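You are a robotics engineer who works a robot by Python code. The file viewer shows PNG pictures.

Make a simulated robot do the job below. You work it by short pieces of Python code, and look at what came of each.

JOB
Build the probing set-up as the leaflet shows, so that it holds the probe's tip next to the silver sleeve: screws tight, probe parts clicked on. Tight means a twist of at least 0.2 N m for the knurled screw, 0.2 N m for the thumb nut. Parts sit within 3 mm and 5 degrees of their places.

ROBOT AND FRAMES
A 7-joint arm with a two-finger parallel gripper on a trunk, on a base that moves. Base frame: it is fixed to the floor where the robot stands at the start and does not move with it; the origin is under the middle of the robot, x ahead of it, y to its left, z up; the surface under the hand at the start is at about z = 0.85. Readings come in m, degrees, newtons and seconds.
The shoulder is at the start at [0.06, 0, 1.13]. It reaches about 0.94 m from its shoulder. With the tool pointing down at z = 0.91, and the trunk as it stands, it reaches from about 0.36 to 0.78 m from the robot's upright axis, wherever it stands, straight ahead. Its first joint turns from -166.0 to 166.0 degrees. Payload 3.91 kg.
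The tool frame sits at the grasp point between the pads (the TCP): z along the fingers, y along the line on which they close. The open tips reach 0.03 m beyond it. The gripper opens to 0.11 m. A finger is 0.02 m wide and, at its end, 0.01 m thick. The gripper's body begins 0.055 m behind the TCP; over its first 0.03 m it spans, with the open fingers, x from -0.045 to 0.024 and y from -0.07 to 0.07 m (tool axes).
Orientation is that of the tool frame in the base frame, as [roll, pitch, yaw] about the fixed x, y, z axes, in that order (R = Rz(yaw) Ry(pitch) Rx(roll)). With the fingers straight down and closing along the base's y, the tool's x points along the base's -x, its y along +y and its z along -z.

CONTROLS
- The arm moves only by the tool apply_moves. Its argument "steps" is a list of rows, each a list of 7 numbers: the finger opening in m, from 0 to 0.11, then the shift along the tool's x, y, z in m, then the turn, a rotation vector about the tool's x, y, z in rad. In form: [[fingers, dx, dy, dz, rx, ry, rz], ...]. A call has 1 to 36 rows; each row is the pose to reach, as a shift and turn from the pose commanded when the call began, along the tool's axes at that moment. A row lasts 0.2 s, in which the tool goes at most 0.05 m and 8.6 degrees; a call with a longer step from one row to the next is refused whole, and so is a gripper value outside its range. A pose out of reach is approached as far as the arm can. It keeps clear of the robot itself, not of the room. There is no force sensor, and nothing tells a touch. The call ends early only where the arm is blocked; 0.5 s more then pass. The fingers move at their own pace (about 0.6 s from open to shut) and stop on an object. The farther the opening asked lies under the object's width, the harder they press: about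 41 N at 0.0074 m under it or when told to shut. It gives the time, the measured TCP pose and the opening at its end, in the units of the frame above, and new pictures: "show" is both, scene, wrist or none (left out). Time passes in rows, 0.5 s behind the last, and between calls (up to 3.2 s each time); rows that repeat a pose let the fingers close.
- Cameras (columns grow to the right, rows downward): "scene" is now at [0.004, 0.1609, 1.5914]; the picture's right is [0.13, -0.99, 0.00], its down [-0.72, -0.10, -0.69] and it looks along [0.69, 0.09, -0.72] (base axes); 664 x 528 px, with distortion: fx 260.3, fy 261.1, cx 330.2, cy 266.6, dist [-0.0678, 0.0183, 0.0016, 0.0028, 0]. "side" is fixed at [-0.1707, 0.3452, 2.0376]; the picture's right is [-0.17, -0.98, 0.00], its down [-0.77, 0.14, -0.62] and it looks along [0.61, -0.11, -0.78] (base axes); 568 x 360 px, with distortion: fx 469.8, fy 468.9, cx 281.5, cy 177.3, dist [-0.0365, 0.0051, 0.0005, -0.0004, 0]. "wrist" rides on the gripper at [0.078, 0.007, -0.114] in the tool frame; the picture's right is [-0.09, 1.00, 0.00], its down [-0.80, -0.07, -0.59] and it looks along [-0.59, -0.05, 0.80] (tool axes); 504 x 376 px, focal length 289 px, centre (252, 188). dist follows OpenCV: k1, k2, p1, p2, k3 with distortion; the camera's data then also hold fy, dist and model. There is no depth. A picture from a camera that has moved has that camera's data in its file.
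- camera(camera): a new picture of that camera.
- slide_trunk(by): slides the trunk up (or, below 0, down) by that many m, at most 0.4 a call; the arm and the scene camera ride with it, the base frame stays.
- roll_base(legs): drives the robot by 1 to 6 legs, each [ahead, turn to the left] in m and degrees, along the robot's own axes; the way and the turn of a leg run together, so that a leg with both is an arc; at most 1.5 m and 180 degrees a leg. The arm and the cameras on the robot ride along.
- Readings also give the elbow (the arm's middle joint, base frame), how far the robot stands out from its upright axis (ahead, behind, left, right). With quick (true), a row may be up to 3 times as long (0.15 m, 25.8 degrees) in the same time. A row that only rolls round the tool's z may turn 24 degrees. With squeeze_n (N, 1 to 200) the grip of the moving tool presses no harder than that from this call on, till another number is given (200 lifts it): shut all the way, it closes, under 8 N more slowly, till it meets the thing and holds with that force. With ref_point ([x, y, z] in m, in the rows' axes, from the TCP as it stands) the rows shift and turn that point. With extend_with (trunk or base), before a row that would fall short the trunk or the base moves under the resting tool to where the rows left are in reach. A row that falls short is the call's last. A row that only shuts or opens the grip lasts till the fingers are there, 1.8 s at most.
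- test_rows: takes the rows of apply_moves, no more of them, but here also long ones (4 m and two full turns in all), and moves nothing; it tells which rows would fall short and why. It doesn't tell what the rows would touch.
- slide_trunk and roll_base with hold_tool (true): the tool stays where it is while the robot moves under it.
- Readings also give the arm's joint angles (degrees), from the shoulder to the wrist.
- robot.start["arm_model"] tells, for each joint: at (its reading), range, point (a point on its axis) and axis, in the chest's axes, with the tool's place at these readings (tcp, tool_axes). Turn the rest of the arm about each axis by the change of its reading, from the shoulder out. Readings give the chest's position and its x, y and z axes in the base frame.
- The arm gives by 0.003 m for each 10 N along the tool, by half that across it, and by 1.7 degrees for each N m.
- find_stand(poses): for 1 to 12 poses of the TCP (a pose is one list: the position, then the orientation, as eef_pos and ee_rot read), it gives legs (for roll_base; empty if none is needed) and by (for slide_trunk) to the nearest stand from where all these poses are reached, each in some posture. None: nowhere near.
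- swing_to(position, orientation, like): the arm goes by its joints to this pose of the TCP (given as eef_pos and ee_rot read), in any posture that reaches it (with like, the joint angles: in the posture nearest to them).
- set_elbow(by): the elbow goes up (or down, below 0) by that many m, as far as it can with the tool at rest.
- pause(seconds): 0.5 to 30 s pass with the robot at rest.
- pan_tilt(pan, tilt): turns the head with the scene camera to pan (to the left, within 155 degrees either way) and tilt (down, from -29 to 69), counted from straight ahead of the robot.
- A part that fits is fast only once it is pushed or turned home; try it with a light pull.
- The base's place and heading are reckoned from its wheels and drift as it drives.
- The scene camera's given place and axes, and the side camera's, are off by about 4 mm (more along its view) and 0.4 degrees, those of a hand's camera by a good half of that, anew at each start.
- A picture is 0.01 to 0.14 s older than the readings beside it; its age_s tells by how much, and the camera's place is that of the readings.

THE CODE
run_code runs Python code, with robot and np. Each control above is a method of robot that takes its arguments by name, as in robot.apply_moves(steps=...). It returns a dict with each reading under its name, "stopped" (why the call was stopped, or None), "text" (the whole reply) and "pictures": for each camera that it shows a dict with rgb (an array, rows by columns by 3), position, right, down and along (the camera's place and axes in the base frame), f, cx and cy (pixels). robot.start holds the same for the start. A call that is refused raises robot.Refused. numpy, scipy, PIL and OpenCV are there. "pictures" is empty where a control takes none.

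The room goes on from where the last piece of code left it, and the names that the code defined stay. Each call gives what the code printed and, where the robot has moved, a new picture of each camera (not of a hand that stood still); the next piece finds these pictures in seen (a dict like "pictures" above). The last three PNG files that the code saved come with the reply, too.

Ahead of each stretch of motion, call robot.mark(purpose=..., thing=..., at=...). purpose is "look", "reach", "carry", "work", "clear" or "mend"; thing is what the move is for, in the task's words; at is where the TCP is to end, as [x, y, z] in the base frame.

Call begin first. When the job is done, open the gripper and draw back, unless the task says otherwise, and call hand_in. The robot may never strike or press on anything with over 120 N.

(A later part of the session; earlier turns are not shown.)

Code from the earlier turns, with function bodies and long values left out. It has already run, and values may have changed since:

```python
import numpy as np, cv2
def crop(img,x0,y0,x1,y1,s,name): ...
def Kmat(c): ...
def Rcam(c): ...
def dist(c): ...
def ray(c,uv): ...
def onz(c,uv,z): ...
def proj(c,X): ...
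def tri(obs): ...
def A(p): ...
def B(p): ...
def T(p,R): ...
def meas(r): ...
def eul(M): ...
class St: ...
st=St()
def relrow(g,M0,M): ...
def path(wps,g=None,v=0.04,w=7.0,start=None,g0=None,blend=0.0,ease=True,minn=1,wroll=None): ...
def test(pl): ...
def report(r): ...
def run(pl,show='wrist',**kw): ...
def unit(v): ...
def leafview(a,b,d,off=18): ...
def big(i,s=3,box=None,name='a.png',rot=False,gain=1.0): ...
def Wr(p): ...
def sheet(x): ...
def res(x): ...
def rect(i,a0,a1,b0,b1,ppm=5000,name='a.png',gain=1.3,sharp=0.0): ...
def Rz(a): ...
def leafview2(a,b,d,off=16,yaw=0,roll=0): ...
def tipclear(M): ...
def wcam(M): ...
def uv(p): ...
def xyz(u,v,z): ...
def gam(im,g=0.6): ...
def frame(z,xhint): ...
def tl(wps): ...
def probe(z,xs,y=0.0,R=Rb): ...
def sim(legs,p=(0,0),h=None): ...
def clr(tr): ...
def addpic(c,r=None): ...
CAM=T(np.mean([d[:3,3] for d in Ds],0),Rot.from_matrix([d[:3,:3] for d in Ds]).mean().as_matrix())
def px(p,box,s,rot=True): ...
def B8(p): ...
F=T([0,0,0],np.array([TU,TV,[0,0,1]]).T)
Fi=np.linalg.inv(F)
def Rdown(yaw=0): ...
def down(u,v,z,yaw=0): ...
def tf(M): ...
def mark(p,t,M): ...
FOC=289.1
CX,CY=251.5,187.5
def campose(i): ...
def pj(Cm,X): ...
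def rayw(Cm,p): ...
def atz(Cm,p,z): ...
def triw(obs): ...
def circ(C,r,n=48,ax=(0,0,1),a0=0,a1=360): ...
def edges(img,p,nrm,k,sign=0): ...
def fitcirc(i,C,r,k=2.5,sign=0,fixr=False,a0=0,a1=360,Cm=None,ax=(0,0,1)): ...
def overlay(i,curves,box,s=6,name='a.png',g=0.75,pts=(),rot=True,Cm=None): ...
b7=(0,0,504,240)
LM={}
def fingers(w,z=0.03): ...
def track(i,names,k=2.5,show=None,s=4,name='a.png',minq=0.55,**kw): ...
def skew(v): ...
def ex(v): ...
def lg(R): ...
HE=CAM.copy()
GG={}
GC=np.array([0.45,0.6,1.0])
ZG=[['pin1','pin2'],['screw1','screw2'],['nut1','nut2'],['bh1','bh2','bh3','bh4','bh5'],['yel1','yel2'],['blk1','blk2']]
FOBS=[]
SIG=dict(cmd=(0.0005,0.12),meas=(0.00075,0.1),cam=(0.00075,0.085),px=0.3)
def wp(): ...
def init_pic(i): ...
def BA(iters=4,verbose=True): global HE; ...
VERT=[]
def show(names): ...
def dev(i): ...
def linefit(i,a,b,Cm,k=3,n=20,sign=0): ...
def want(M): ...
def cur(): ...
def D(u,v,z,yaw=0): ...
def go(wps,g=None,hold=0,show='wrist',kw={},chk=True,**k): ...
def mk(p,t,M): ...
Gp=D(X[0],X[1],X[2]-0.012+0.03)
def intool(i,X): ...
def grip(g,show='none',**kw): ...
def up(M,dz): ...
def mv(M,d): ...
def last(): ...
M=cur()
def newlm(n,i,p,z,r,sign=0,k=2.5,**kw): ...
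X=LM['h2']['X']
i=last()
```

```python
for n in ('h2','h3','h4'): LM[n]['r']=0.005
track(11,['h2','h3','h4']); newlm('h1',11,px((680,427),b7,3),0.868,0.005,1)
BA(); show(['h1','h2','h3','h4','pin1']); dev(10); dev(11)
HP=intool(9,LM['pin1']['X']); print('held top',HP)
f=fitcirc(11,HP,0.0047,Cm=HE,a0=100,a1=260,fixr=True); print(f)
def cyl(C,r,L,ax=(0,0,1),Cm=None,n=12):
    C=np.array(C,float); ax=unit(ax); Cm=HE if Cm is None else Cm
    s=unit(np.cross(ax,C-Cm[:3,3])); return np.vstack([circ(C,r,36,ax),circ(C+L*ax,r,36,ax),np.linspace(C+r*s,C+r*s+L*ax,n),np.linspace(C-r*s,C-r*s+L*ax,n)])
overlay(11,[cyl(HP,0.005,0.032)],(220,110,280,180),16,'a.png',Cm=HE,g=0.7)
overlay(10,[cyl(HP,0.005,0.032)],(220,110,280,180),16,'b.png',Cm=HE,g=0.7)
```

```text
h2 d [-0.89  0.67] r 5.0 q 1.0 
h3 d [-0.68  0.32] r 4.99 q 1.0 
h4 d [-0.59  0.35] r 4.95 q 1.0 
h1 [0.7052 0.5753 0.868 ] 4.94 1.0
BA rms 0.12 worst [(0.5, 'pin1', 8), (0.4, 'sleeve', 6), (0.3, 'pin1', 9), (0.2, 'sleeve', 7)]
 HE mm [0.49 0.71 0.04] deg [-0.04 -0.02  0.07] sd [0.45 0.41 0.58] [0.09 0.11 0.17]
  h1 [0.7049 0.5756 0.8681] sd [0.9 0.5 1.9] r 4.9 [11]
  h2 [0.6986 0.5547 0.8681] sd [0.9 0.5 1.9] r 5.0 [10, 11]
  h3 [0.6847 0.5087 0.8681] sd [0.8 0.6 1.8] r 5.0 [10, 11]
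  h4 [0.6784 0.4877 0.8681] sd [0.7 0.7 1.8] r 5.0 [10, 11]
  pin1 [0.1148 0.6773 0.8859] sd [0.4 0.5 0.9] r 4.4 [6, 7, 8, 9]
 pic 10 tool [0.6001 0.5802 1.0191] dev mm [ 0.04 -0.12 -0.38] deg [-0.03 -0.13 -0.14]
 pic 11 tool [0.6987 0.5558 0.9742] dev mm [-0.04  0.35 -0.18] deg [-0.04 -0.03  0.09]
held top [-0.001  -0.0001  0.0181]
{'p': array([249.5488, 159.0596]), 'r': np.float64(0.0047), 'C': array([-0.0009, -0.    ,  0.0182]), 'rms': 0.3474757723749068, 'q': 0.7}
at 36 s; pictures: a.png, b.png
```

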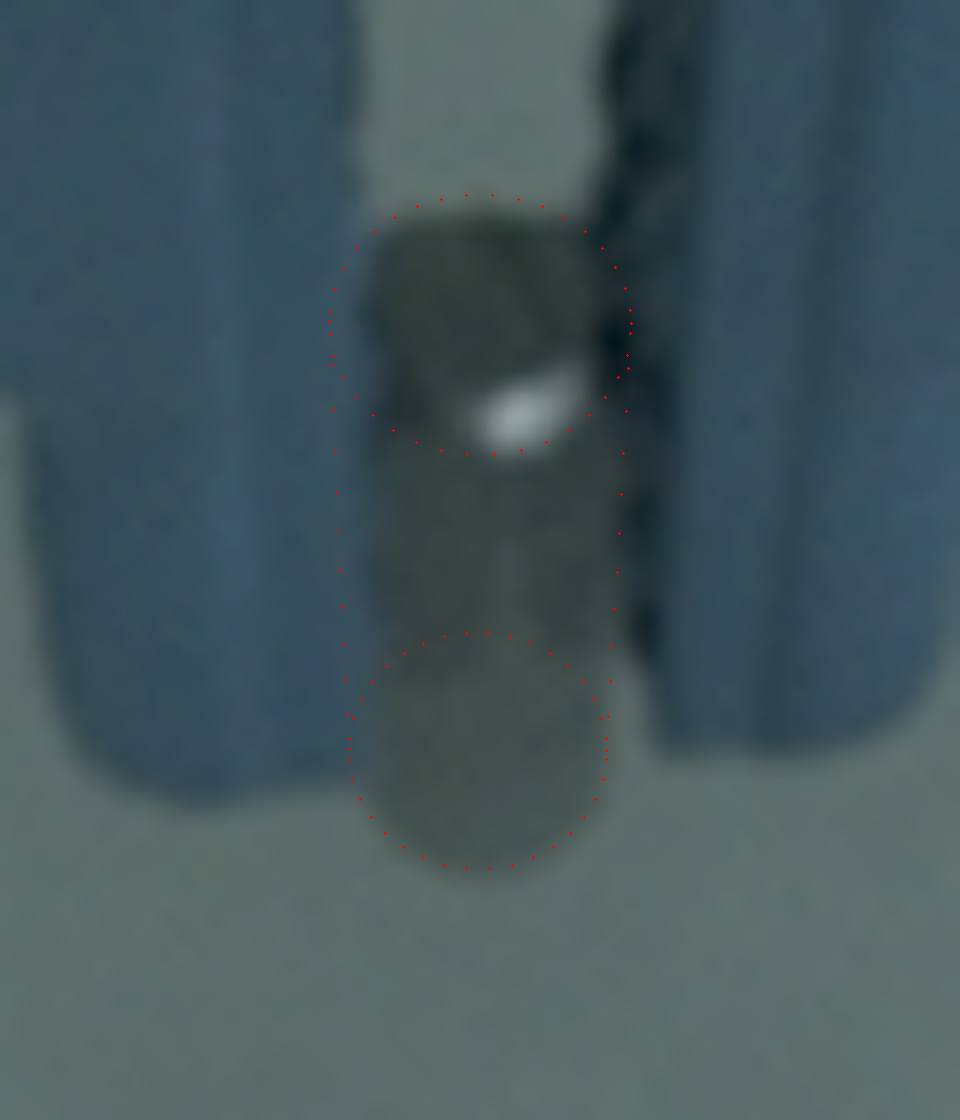

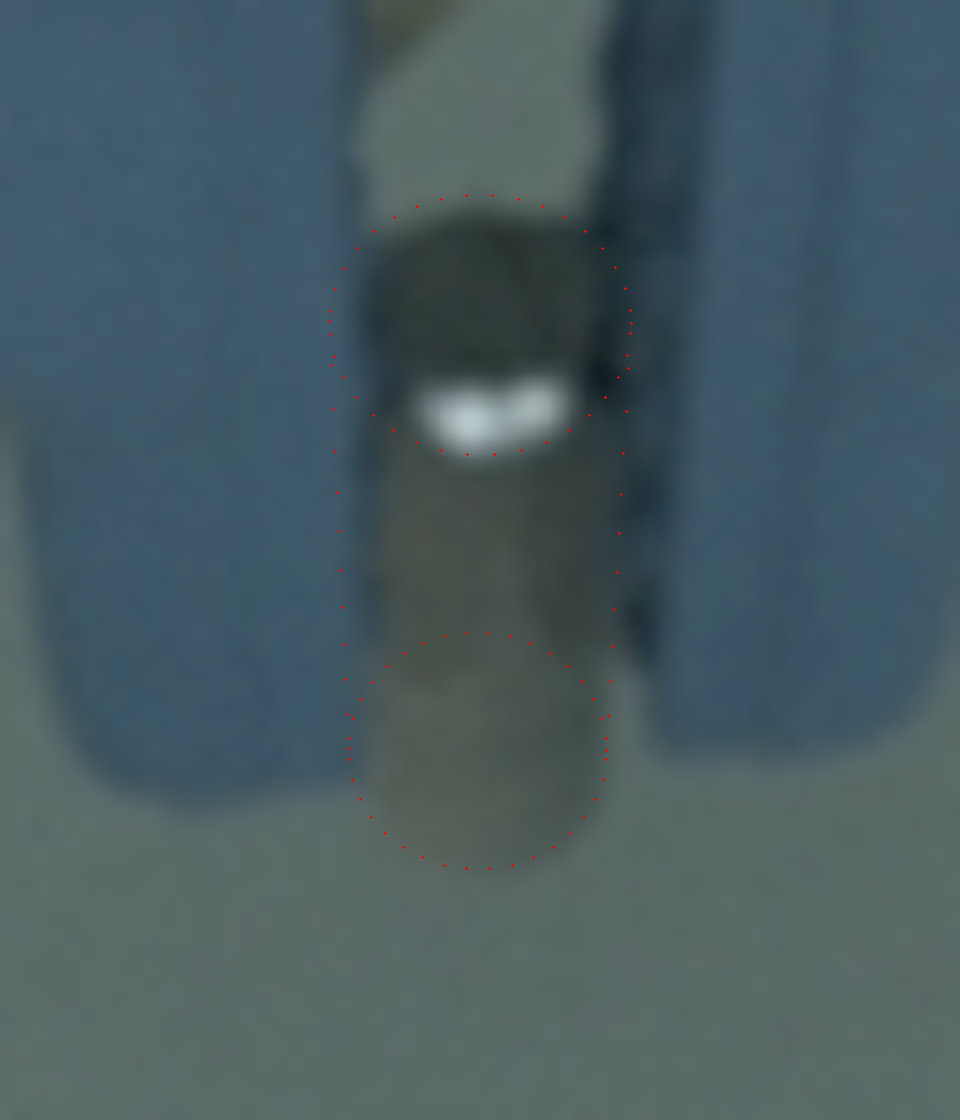

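```python
DIST=[('h2','h3',0.048,0.00012),('h1','h4',0.092,0.00015),('bh2','bh4',0.048,0.00012),('bh1','bh5',0.092,0.00015)]
import inspect
_src=None
def BA(iters=4,verbose=True):
    global HE
    I=wp(); [init_pic(i) for i in I]
    names=[n for n in LM if len(LM[n]['obs'])>=1]; eps=sorted({st.pics[i]['epoch'] for i in I})
    ix={}; n=6
    for e in eps: ix['G',e]=n; n+=6
    for i in I: ix[i]=n; n+=6
    for k in names: ix[k]=n; n+=3
    for it in range(iters):
        Hs=np.zeros((n,n)); g=np.zeros(n); allr=[]
        def add(r,blocks,sig):
            r=np.atleast_1d(r)/sig; idx=np.concatenate([np.arange(a,a+J.shape[1]) for a,J in blocks]); J=np.hstack([J for a,J in blocks])/np.reshape(sig,(-1,1))
            Hs[np.ix_(idx,idx)]+=J.T@J; g[idx]+=J.T@r
        s6=lambda s: np.r_[[s[0]]*3,[np.radians(s[1])]*3]
        add(np.r_[HE[:3,3]-CAM[:3,3],lg(HE[:3,:3]@CAM[:3,:3].T)],[(0,np.eye(6))],s6((0.002,0.25)))
        for e in eps: add(np.zeros(6),[(ix['G',e],np.eye(6))],s6((0.02,2)))
        for i in I:
            c=st.pics[i]; M=c['tool']
            Z=Fi@c['meas']; add(np.r_[M[:3,3]-Z[:3,3],lg(M[:3,:3]@Z[:3,:3].T)],[(ix[i],np.eye(6))],s6(SIG['meas']))
            Z=Fi@T(c['position'],Rcam(c)); Mc=M@CAM; J=np.eye(6); J[:3,3:]=-skew(Mc[:3,3]-M[:3,3])
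            add(np.r_[Mc[:3,3]-Z[:3,3],lg(Mc[:3,:3]@Z[:3,:3].T)],[(ix[i],J)],s6(SIG['cam']))
            if not c.get('load'):
                Z=GG[c['epoch']]@Fi@c['cmd']; J=-np.eye(6); J[:3,3:]=skew(Z[:3,3]-GC)
                add(np.r_[M[:3,3]-Z[:3,3],lg(M[:3,:3]@Z[:3,:3].T)],[(ix[i],np.eye(6)),(ix['G',c['epoch']],J)],s6(SIG['cmd']))
        def pjJ(Xt):
            Xc=HE[:3,:3].T@(Xt-HE[:3,3]); p=Xc[:2]/Xc[2]*FOC+[CX,CY]
            Jp=FOC/Xc[2]*np.array([[1,0,-Xc[0]/Xc[2]],[0,1,-Xc[1]/Xc[2]]])@HE[:3,:3].T
            return p,Jp,np.hstack([-Jp,Jp@skew(Xt-HE[:3,3])])
        for k in names:
            X=LM[k]['X']; add(np.zeros(3),[(ix[k],np.eye(3))],np.ones(3)*0.02)
            if 'z' in LM[k]: add(X[2]-LM[k]['z'][0],[(ix[k],np.array([[0,0,1.]]))],np.array([LM[k]['z'][1]]))
            for i,o in LM[k]['obs'].items():
                M=st.pics[i]['tool']; Xt=M[:3,:3].T@(X-M[:3,3]); p,Jp,JH=pjJ(Xt); JX=Jp@M[:3,:3].T; e=p-o
                s=SIG['px']*LM[k].get('w',1); s*=np.sqrt(1+(np.linalg.norm(e)/(2.5*s))**2) if it>0 else 1
                add(e,[(0,JH),(ix[i],np.hstack([-JX,JX@skew(X-M[:3,3])])),(ix[k],JX)],np.ones(2)*s); allr.append((np.linalg.norm(e),k,i))
        for Xt,o,s in FOBS:
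            p,Jp,JH=pjJ(np.array(Xt)); add(p-o,[(0,JH)],np.ones(2)*s)
        for grp in ZG:
            grp=[k for k in grp if k in ix]
            for a,b in zip(grp[:-1],grp[1:]): add(LM[a]['X'][2]-LM[b]['X'][2],[(ix[a],np.array([[0,0,1.]])),(ix[b],np.array([[0,0,-1.]]))],np.array([0.0001]))
        for a,b,d,s in VERT:
            if a in ix and b in ix: add(LM[a]['X']-LM[b]['X']-d,[(ix[a],np.eye(3)),(ix[b],-np.eye(3))],np.array(s))
        for a,b,d,s in DIST:
            if a in ix and b in ix:
                v=LM[a]['X']-LM[b]['X']; u_=unit(v)[None]; add(np.linalg.norm(v)-d,[(ix[a],u_),(ix[b],-u_)],np.array([s]))
        dx=-np.linalg.solve(Hs,g)
        HE=T(HE[:3,3]+dx[:3],ex(dx[3:6])@HE[:3,:3])
        for e in eps:
            d=dx[ix['G',e]:ix['G',e]+6]; Rg=ex(d[3:]); GG[e]=T(GC+d[:3]-Rg@GC,Rg)@GG[e]
        for i in I:
            d=dx[ix[i]:ix[i]+6]; M=st.pics[i]['tool']; st.pics[i]['tool']=T(M[:3,3]+d[:3],ex(d[3:])@M[:3,:3]); st.pics[i]['opt']=st.pics[i]['tool']@HE
        for k in names: LM[k]['X']=LM[k]['X']+dx[ix[k]:ix[k]+3]
    Cv=np.linalg.inv(Hs); sd=np.sqrt(np.diag(Cv))
    for k in names: LM[k]['sd']=sd[ix[k]:ix[k]+3]
    st.Cv=Cv; st.ix=ix
    if verbose:
        allr.sort(reverse=True)
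        print('BA rms',round(float(np.sqrt(np.mean([a[0]**2 for a in allr]))),2),'worst',[(round(float(a),1),b,c_) for a,b,c_ in allr[:4]],'HE mm',((HE[:3,3]-CAM[:3,3])*1000).round(2),'deg',np.degrees(lg(HE[:3,:3]@CAM[:3,:3].T)).round(2),'sd',(sd[:3]*1000).round(2))
BA(); show(['h2'])
def place(X,pt,R):
    """tool pose that puts tool point pt at X"""
    return T(np.array(X)-R@np.array(pt),R)
HP=intool(9,LM['pin1']['X']); tip=np.array([HP[0],0,HP[2]+0.034])
r=go([place(LM['h2']['X']+[0,0,0.017],tip,Rdown(-107.5))],v=0.02)
i=last(); track(i,['h1','h2','h3','h4'],show=(120,70,340,190),s=7); BA(); dev(i); show(['h2'])
HP=intool(9,LM['pin1']['X']); print(HP,intool(i,LM['h2']['X']))
```

```text
BA rms 0.13 worst [(0.4, 'pin1', 8), (0.4, 'sleeve', 6), (0.4, 'pin1', 9), (0.2, 'sleeve', 7)] HE mm [0.48 0.76 0.03] deg [-0.03 -0.02  0.08] sd [0.45 0.39 0.57]
  h2 [0.6988 0.5546 0.8678] sd [0.5 0.5 0.9] r 5.0 [10, 11]
t 36.9 pos [0.8925, 0.0386, 0.9358] rot [180.0, 0.0, 126.8] grip 0.0084 stopped None
  err base mm [ 2.1  2.2 -1.9] rot(tool) deg [-0.08  0.06 -0.58] q [43.6, 53.9, -24.5, 86.1, 27.7, 46.1, 26.9] chest z 1.164 elbow [0.6371, 0.1468, 1.3604]
  pic 12 wrist
h1 d [0.55 0.48] r 5.03 q 1.0 
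h2 d [0.16 0.82] r 5.19 q 0.7 
h3 d [0.08 0.61] r 5.04 q 1.0 
h4 d [-0.    0.39] r 4.98 q 0.98 
BA rms 0.13 worst [(0.4, 'pin1', 8), (0.4, 'sleeve', 6), (0.4, 'pin1', 9), (0.2, 'sleeve', 7)] HE mm [0.55 0.72 0.05] deg [-0.02 -0.04  0.06] sd [0.44 0.38 0.56]
 pic 12 tool [0.6981 0.5552 0.9363] dev mm [ 0.15  0.07 -0.39] deg [-0.03  0.03  0.14]
  h2 [0.6989 0.5547 0.8682] sd [0.5 0.4 0.8] r 5.0 [10, 11, 12]
[-0.0009 -0.0001  0.018 ] [-0.0009 -0.0002  0.0681]
at 37 s; pictures: scene, wrist, side, a.png
```

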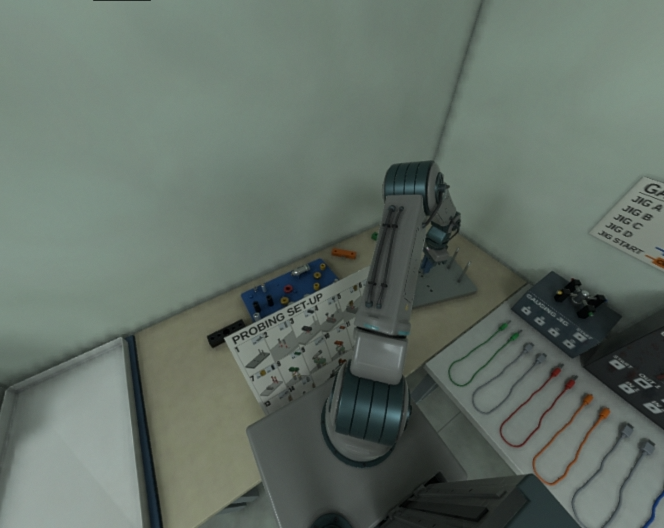

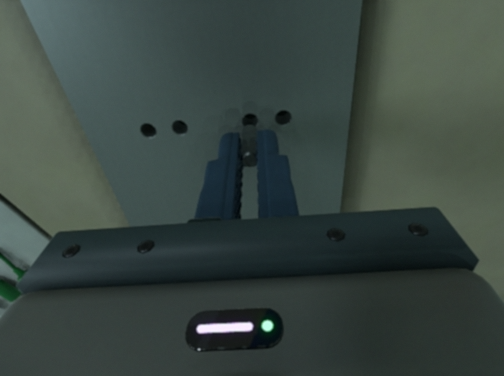

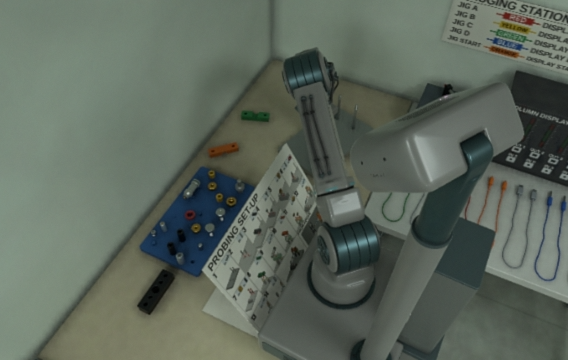

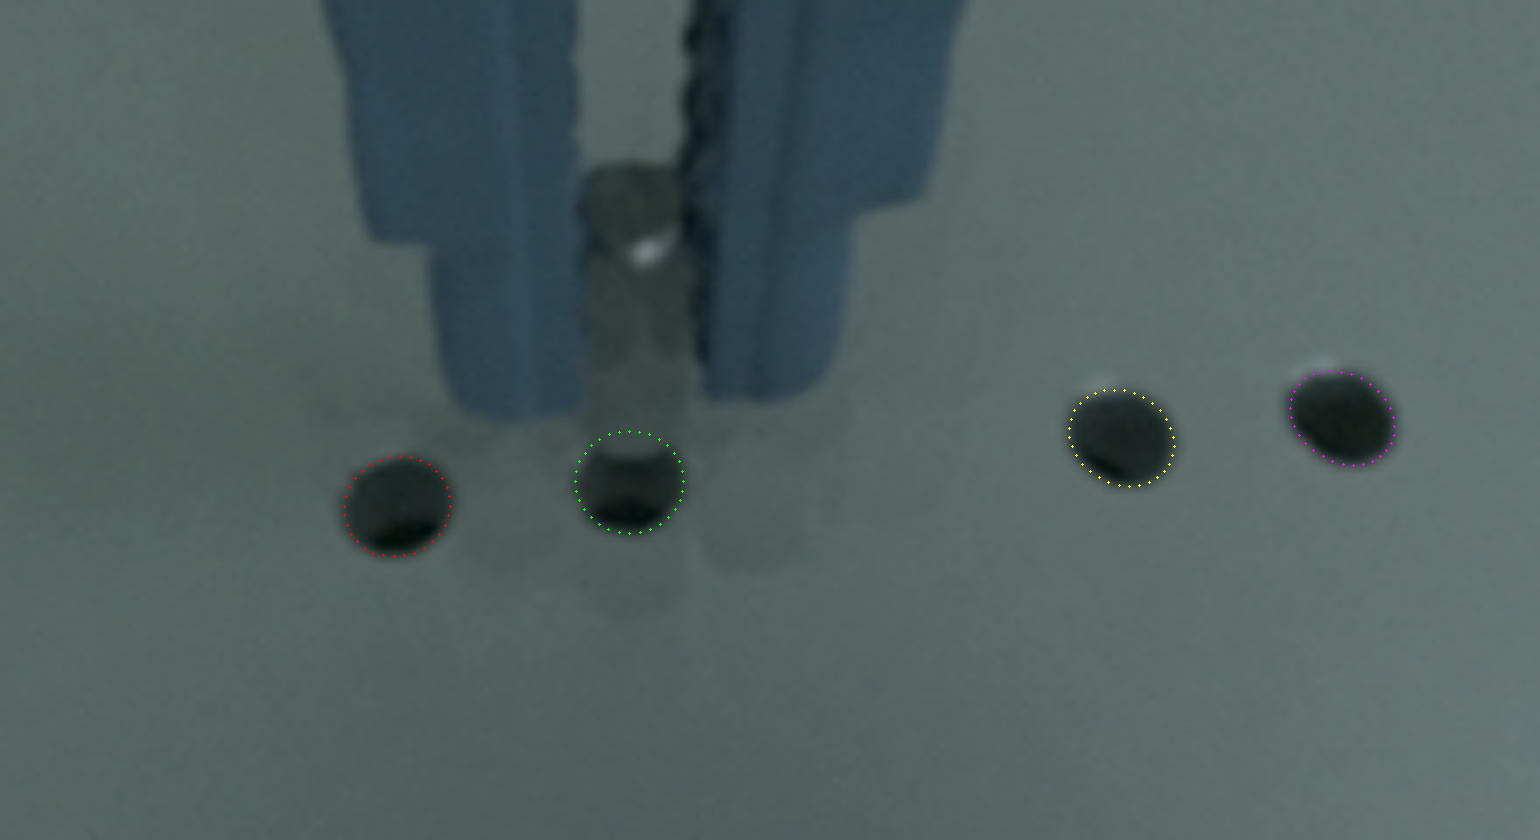

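```python
def loadpic():
    i=len(st.pics)-1; st.pics[i]['load']=True; init_pic(i); return i
M=cur()
r=go([up(M,-0.013),up(M,-0.026)],v=[0.008,0.004])
i=loadpic(); track(i,['h3','h4'],show=(120,90,340,210),s=7); BA(); dev(i)
```

```text
t 38.6 pos [0.8901, 0.0387, 0.9109] rot [180.0, 0.0, 126.8] grip 0.0084 stopped None
  err base mm [-0.3  2.4 -0.8] rot(tool) deg [-0.08  0.06 -0.58] q [44.3, 56.4, -23.4, 85.8, 28.6, 43.8, 26.3] chest z 1.164 elbow [0.6481, 0.1451, 1.3427]
  pic 13 wrist
h3 d [-1.89  0.33] r 5.08 q 0.97 
h4 d [-1.8   0.61] r 5.05 q 1.0 
BA rms 0.13 worst [(0.4, 'pin1', 8), (0.4, 'sleeve', 6), (0.4, 'pin1', 9), (0.2, 'h1', 11)] HE mm [ 0.55  0.81 -0.  ] deg [-0.   -0.03  0.08] sd [0.44 0.38 0.56]
 pic 13 tool [0.6975 0.5553 0.9107] dev mm [-0.44  0.35 -0.1 ] deg [-0.03  0.03  0.18]
at 39 s; pictures: scene, wrist, side, a.png
```

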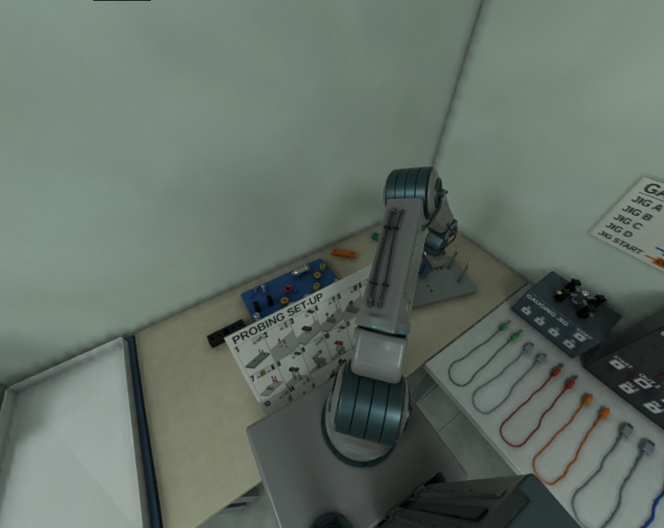

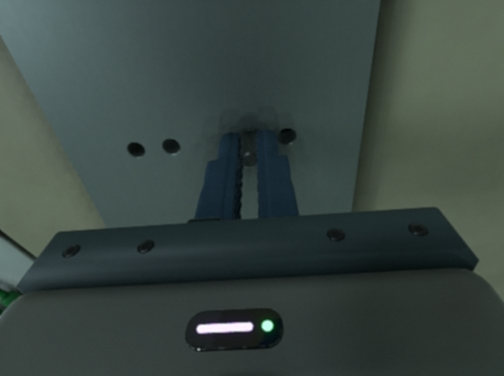

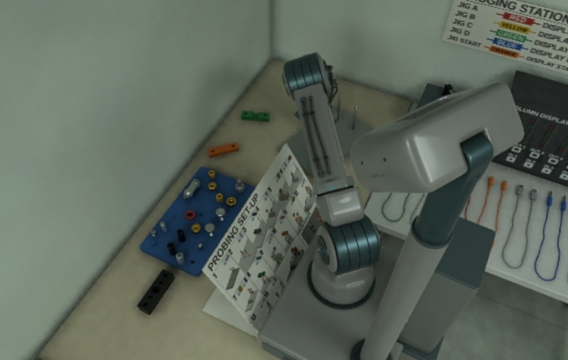

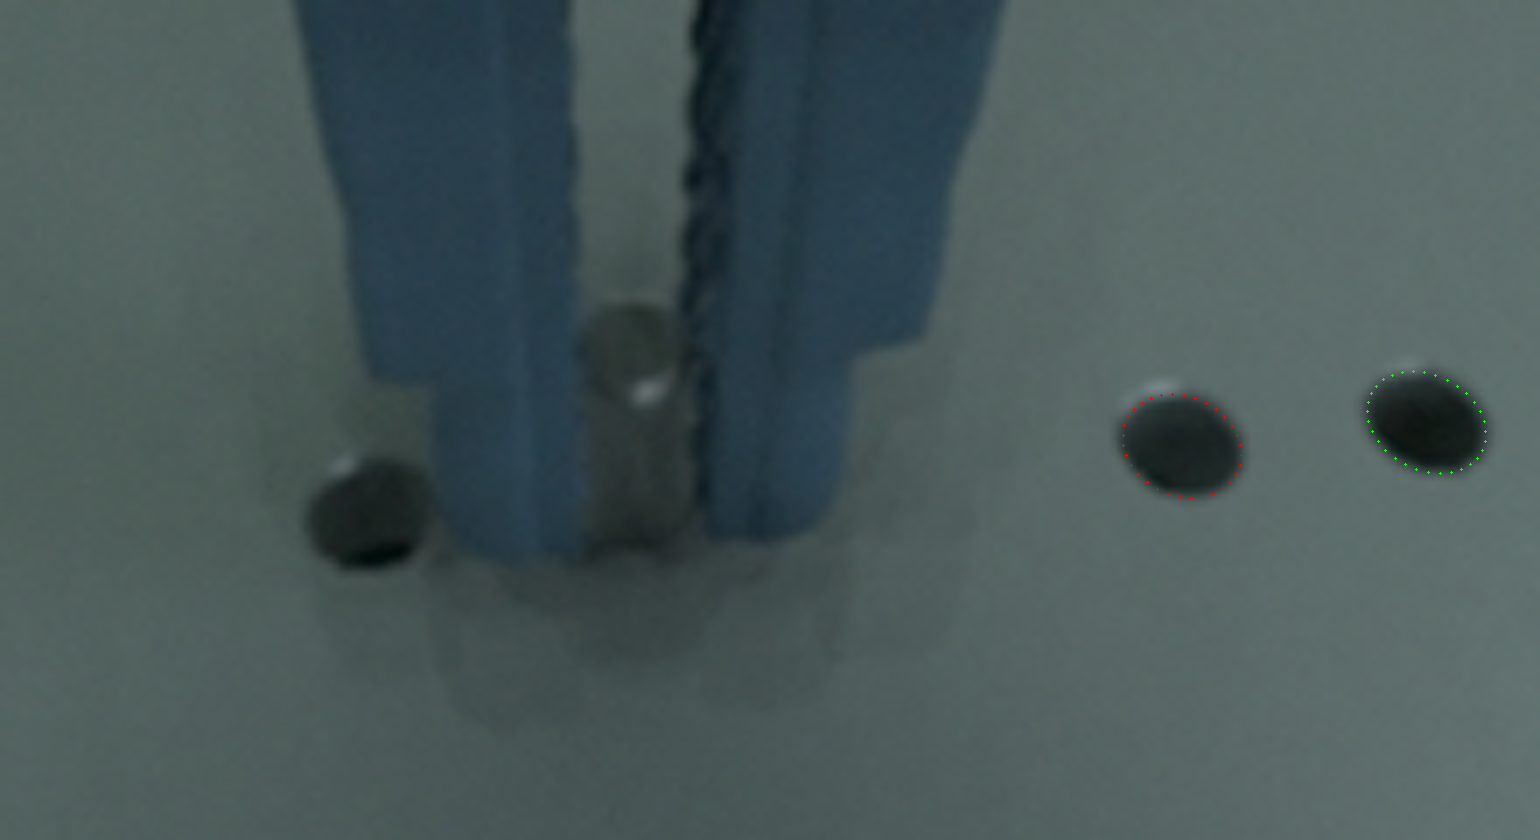

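```python
M=cur(); mk('work','dowel pin',up(M,-0.008))
r=go([up(M,-0.010)],v=0.004)
i=loadpic(); track(i,['h3','h4'],show=(120,90,340,210),s=7); BA(); dev(i)
f=fitcirc(i,HP,0.0047,Cm=HE,a0=100,a1=260,fixr=True); print(f['C'])
```

```text
t 39.7 pos [0.8916, 0.0384, 0.9057] rot [179.9, 0.0, 126.8] grip 0.0084 stopped None
  err base mm [1.2 2.1 4. ] rot(tool) deg [-0.18  0.06 -0.58] q [44.4, 57.1, -23.2, 85.5, 28.8, 43.5, 26.2] chest z 1.1639 elbow [0.6477, 0.1429, 1.3392]
  pic 14 wrist
h3 d [0.76 2.7 ] r 5.05 q 1.0 
h4 d [0.74 2.66] r 5.02 q 1.0 
BA rms 0.13 worst [(0.4, 'pin1', 8), (0.4, 'sleeve', 6), (0.4, 'pin1', 9), (0.2, 'h1', 11)] HE mm [0.66 0.78 0.01] deg [ 0.   -0.06  0.06] sd [0.44 0.37 0.56]
 pic 14 tool [0.6981 0.5552 0.9059] dev mm [0.01 0.24 4.99] deg [-0.02  0.04  0.21]
[-0.0006 -0.0005  0.0183]
at 40 s; pictures: scene, wrist, side, a.png
```

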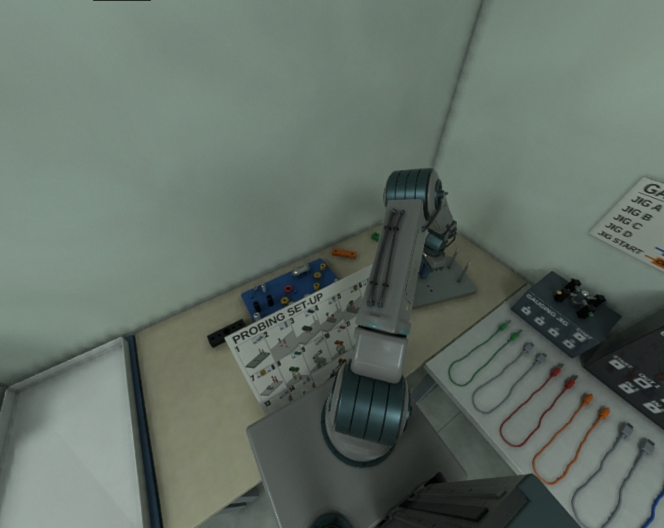

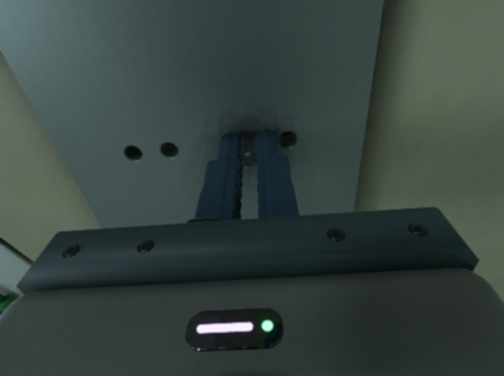

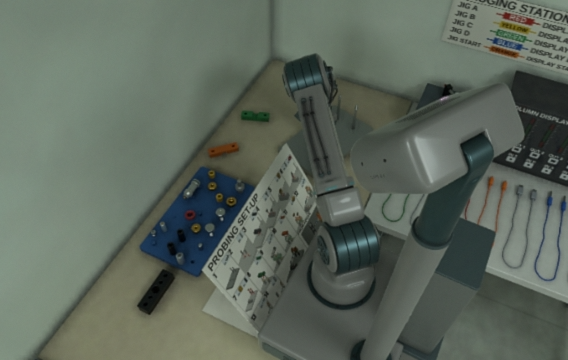

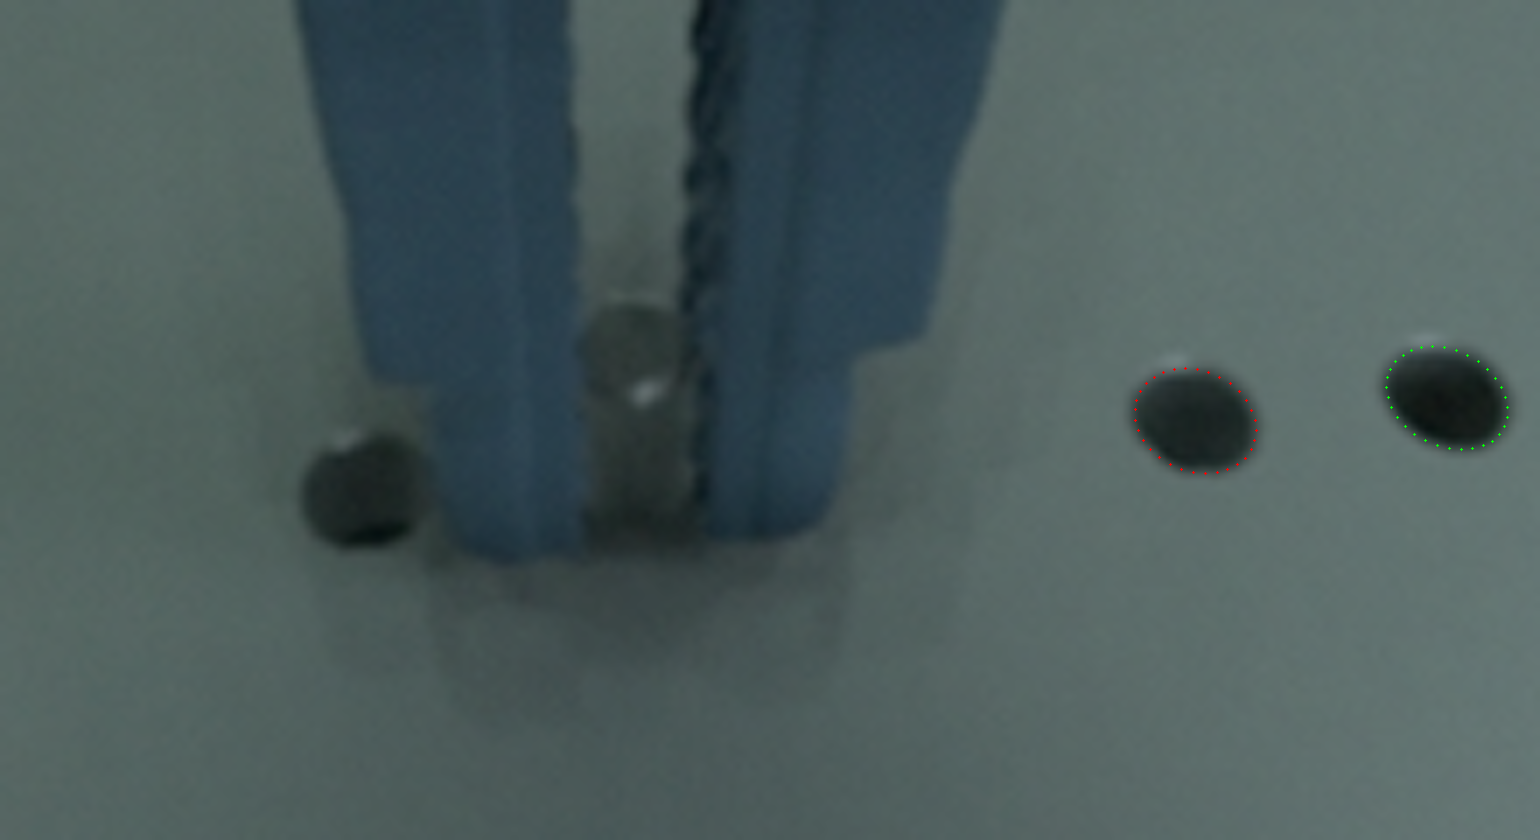

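```python
rect(5,-0.115,-0.085,0.045,0.085,25000,sharp=0.8,name='a.png')
rect(5,-0.05,-0.02,0.04,0.08,25000,sharp=0.8,name='b.png')
rect(1,0.075,0.125,0.035,0.085,20000,sharp=0.8,name='c.png')
```

```text
at 40 s; pictures: a.png, b.png, c.png
```

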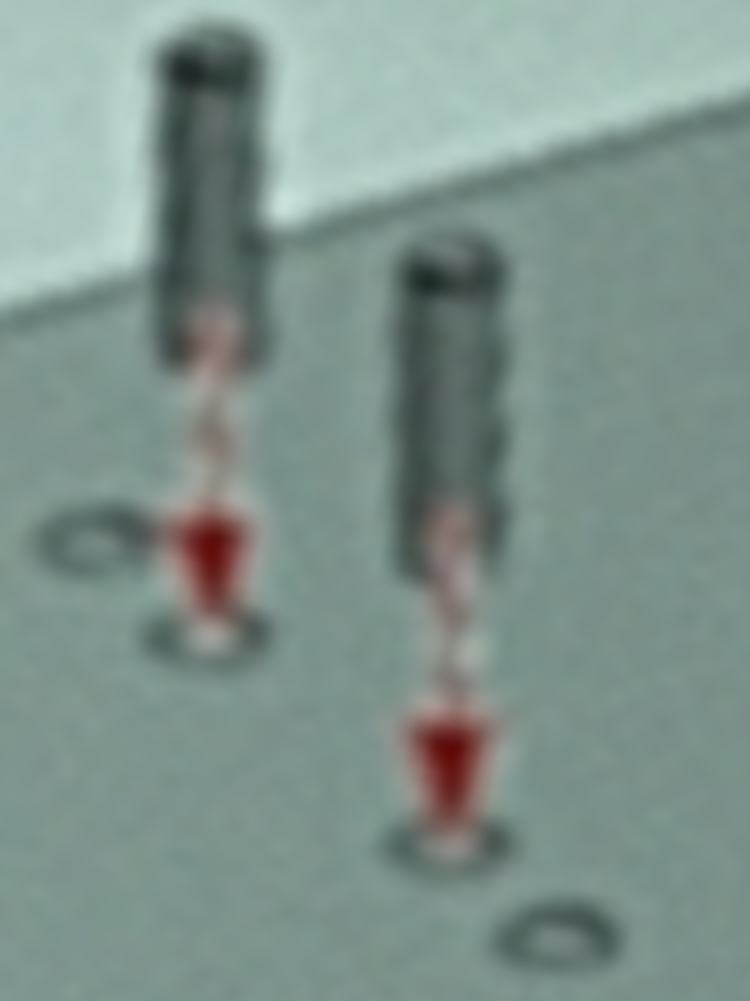

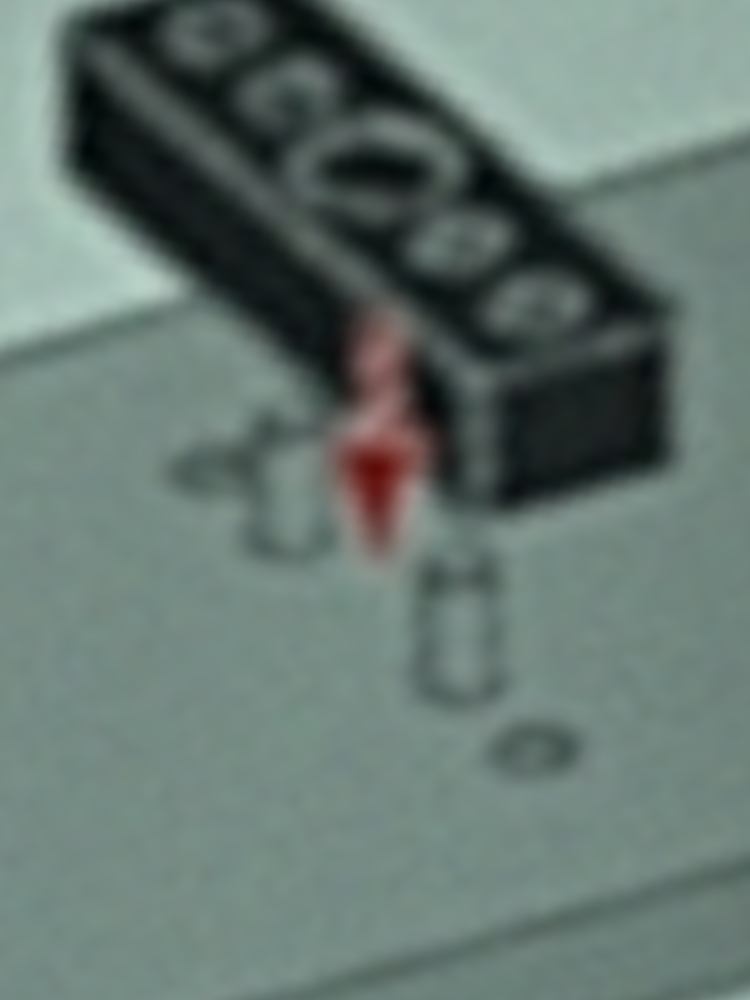

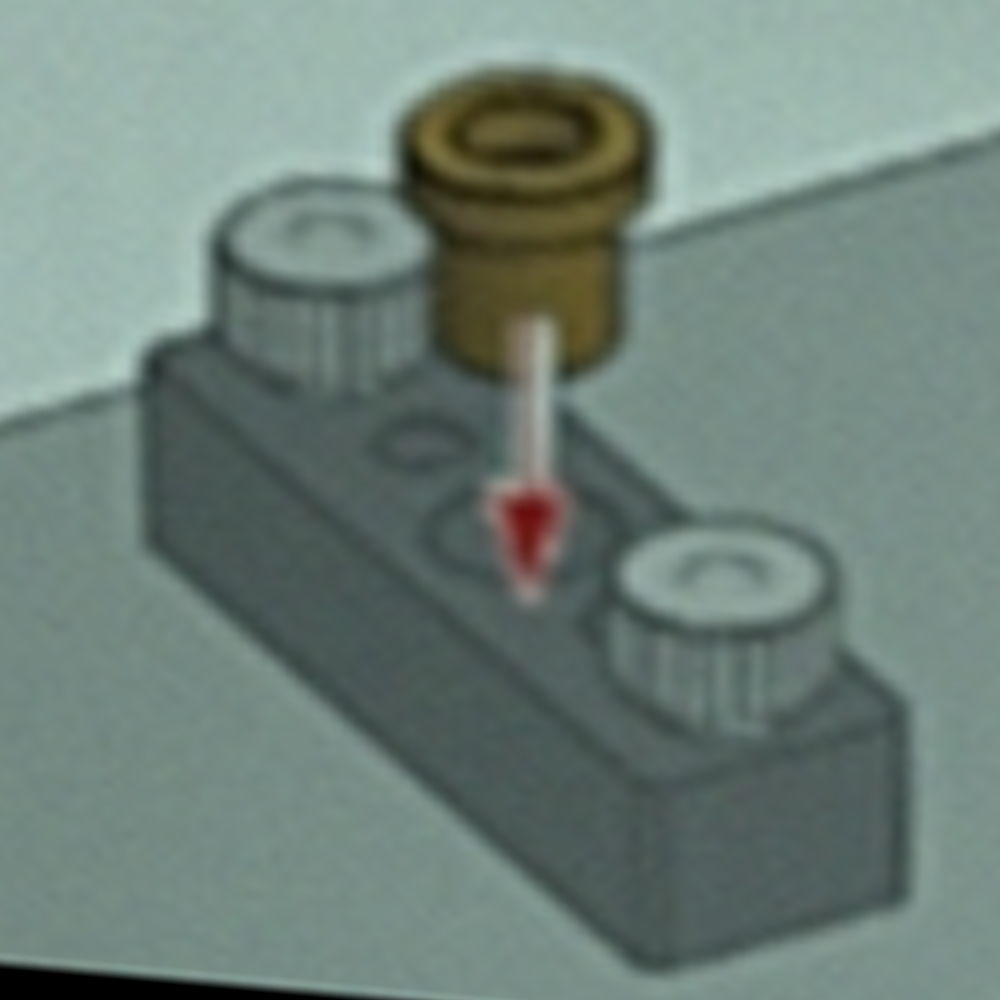

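```python
HANDP=np.array([[x,y,z] for x in(-0.045,0.024) for y in(-0.07,0.07) for z in(-0.055,-0.11)]+[[x,y,z] for x in (0.06,0.1) for y in(-0.025,0.04) for z in(-0.10,-0.145)]+[[0.06*np.cos(a),0.06*np.sin(a),z] for a in np.linspace(0,2*np.pi,12,endpoint=False) for z in(-0.15,-0.2,-0.25)]+[[x,y,0.03] for x in(-.01,.01) for y in(-.03,.03)])
LB=np.array([0.0,0.400,0.855]); LUP=np.array([0,0.5,0.866])
def dleaf(Pn):
    a=np.clip(Pn[:,0],0.014,0.437); b=np.clip((Pn-LB)@LUP,0,0.298)
    return np.linalg.norm(Pn-(LB+np.outer(a,[1,0,0])+np.outer(b,LUP)),axis=1)
def clearance(pl):
    m=9;wall=9
    for g,M in pl:
        M=GG[st.epoch]@Fi@M; Pn=HANDP@M[:3,:3].T+M[:3,3]; m=min(m,dleaf(Pn).min()); wall=min(wall,0.90-Pn[:,1].max())
    return round(float(m),3),round(float(wall),3)
def go(wps,g=None,hold=0,show='wrist',kw={},chk=True,pre=[],post=[],dry=False,minclr=0.02,**k):
    """pre: list of (g,table pose) rows done first; post: openings done in place at the end"""
    pr=[(g_,want(M)) for g_,M in pre]
    pl=pr+(path([want(M) for M in wps],g=g,start=pr[-1][1] if pr else None,g0=pr[-1][0] if pr else None,**k) if wps else [])
    pl=pl+[pl[-1]]*hold+[(g_,pl[-1][1]) for g_ in post]
    cl=clearance(pl)
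    if chk:
        t=test(pl)
        if dry: print(len(pl),'rows',cl,t); return pl
        if 'every row' not in t or min(cl)<minclr: raise RuntimeError(str(cl)+t)
    print(len(pl),'rows, clearance',cl)
    return run(pl,show=show,**kw)
def actual(i=None): return st.pics[len(st.pics)-1 if i is None else i]['tool'].copy()
M=up(cur(),0.0045); X=LM['pin2']['X']; Gp=D(X[0],X[1],X[2]+0.018)
mk('clear','dowel pin',up(M,0.04))
go([],pre=[(0.0,M),(0.022,M)],show='none')
mk('reach','dowel pin',Gp)
r=go([up(M,0.025),up(M,0.08),D(0.47,0.69,0.99,-30),up(Gp,0.075),up(Gp,0.025),Gp],v=[0.02,0.04,0.045,0.045,0.03,0.012],blend=2)
i=last(); track(i,['pin2','screw1','screw2','bh5','bh4'],show=(90,70,450,230),s=4); BA(); dev(i); print(intool(i,LM['pin2']['X']))
```

```text
2 rows, clearance (0.164, 0.271)
t 40.5 pos [0.8917, 0.0382, 0.9056] rot [179.9, 0.0, 126.8] grip 0.0227 stopped None
  err base mm [ 1.3  1.9 -0.6] rot(tool) deg [-0.18  0.06 -0.58] q [44.4, 56.9, -23.2, 85.7, 28.8, 43.3, 26.2] chest z 1.1634 elbow [0.6477, 0.1429, 1.3392]
27 rows, clearance (0.029, 0.139)
t 46.3 pos [0.5268, 0.4542, 0.9039] rot [-179.7, 0.0, -126.0] grip 0.0227 stopped None
  err base mm [-2.5  0.4 -0.5] rot(tool) deg [ 0.27 -0.09 -0.3 ] q [-6.1, 39.3, -0.7, 124.3, 0.9, 16.4, 3.0] chest z 1.1635 elbow [0.4517, 0.3407, 1.4348]
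  pic 15 wrist
pin2 d [-0.84 -0.6 ] r 4.42 q 0.48 REJ
screw1 d [-0.19  0.41] r 13.34 q 0.87 
screw2 d [-0.55  0.52] r 13.46 q 0.78 
bh5 d [0.3  0.29] r 5.31 q 0.8 
bh4 d [0.35 0.27] r 5.04 q 0.77 
BA rms 0.12 worst [(0.4, 'pin1', 8), (0.4, 'sleeve', 6), (0.4, 'pin1', 9), (0.2, 'h1', 11)] HE mm [0.66 0.76 0.01] deg [-0.   -0.06  0.06] sd [0.42 0.36 0.56]
 pic 15 tool [0.1597 0.6774 0.9039] dev mm [-0.24 -0.19 -0.1 ] deg [ 0.01 -0.19 -0.07]
[-0.0002 -0.0002  0.0177]
at 46 s; pictures: scene, wrist, side, a.png
```

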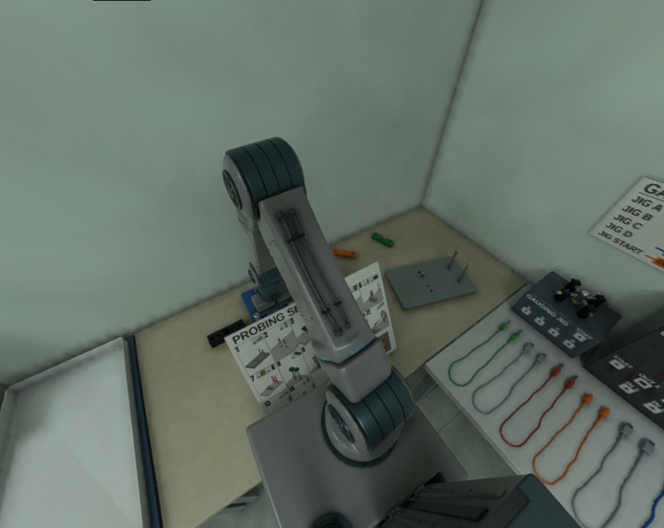

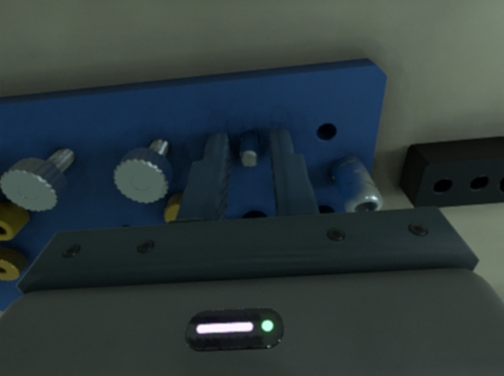

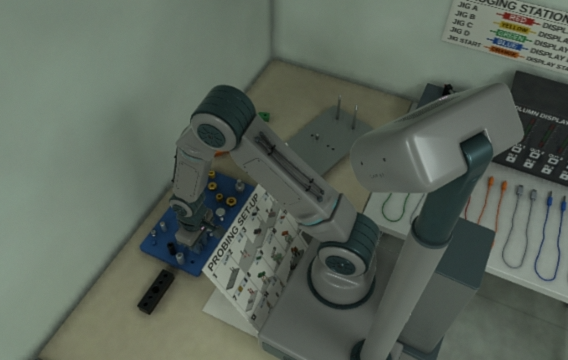

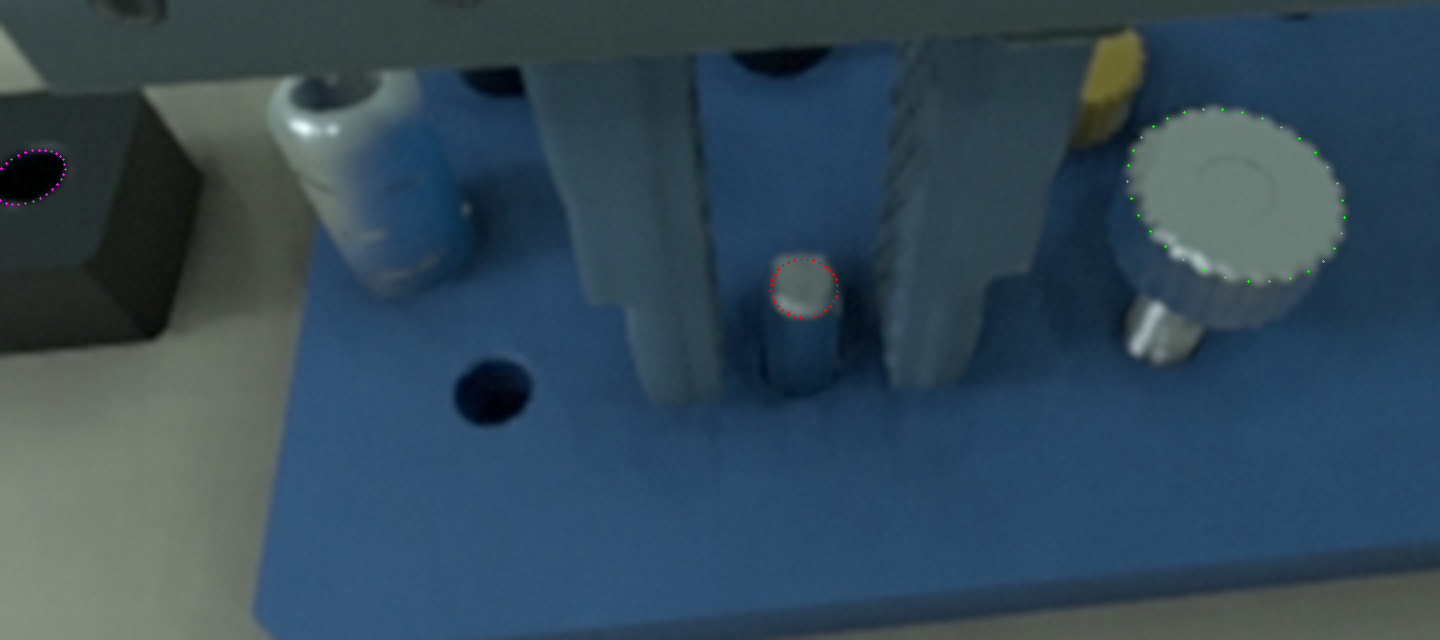

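```python
newlm('t1',15,px((493,392),(90,70,450,230),4),0.863,0.0055,1)
HP=intool(15,LM['pin2']['X']); tip=np.array([HP[0],0,HP[2]+0.034])
M=cur(); Tg=place(LM['h3']['X']+[0,0,0.020],tip,Rdown(-75))
mk('carry','dowel pin',up(Tg,-0.034))
r=go([up(M,0.025),mv(M,[0,0.005,0.085]),D(0.47,0.69,0.995,-30),up(Tg,0.05),Tg],pre=[(0.0,M)],v=[0.015,0.03,0.045,0.045,0.02],blend=2)
i=last(); track(i,['h2','h3','h4'][1:],show=(170,70,350,190),s=8); BA(); dev(i)
f=fitcirc(i,HP,0.0047,Cm=HE,a0=100,a1=260,fixr=True); print(f['C'],HP); print(intool(i,LM['h3']['X']))
overlay(i,[cyl(HP*[1,0,1],0.005,0.033)],(220,110,280,180),12,'b.png',Cm=HE,g=0.7)
```

```text
t1 [0.1149 0.6772 0.863 ] 5.45 1.0
23 rows, clearance (0.032, 0.14)
t 51.5 pos [0.8534, 0.0092, 0.9402] rot [-179.8, 0.1, 159.2] grip 0.0083 stopped None
  err base mm [ 1.1  2.3 -0.9] rot(tool) deg [ 0.11 -0.11 -0.5 ] q [50.8, 48.4, -17.2, 94.5, 19.6, 40.1, -4.6] chest z 1.1635 elbow [0.6194, 0.1067, 1.39]
  pic 16 wrist
h3 d [1.02 0.58] r 5.0 q 0.82 
h4 d [0.97 0.24] r 4.98 q 0.98 
BA rms 0.13 worst [(0.4, 'pin1', 8), (0.4, 'sleeve', 6), (0.4, 'pin1', 9), (0.2, 'h1', 11)] HE mm [ 0.8   0.7  -0.15] deg [-0.   -0.06  0.02] sd [0.41 0.36 0.55]
 pic 16 tool [0.6846 0.5081 0.9401] dev mm [-0.22 -0.44 -0.28] deg [-0.19 -0.12  0.1 ]
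[ 0.0001 -0.0002  0.0179] [-0.0002 -0.0002  0.0177]
[-0.0004  0.0009  0.0711]
at 52 s; pictures: scene, wrist, side, a.png, b.png
```

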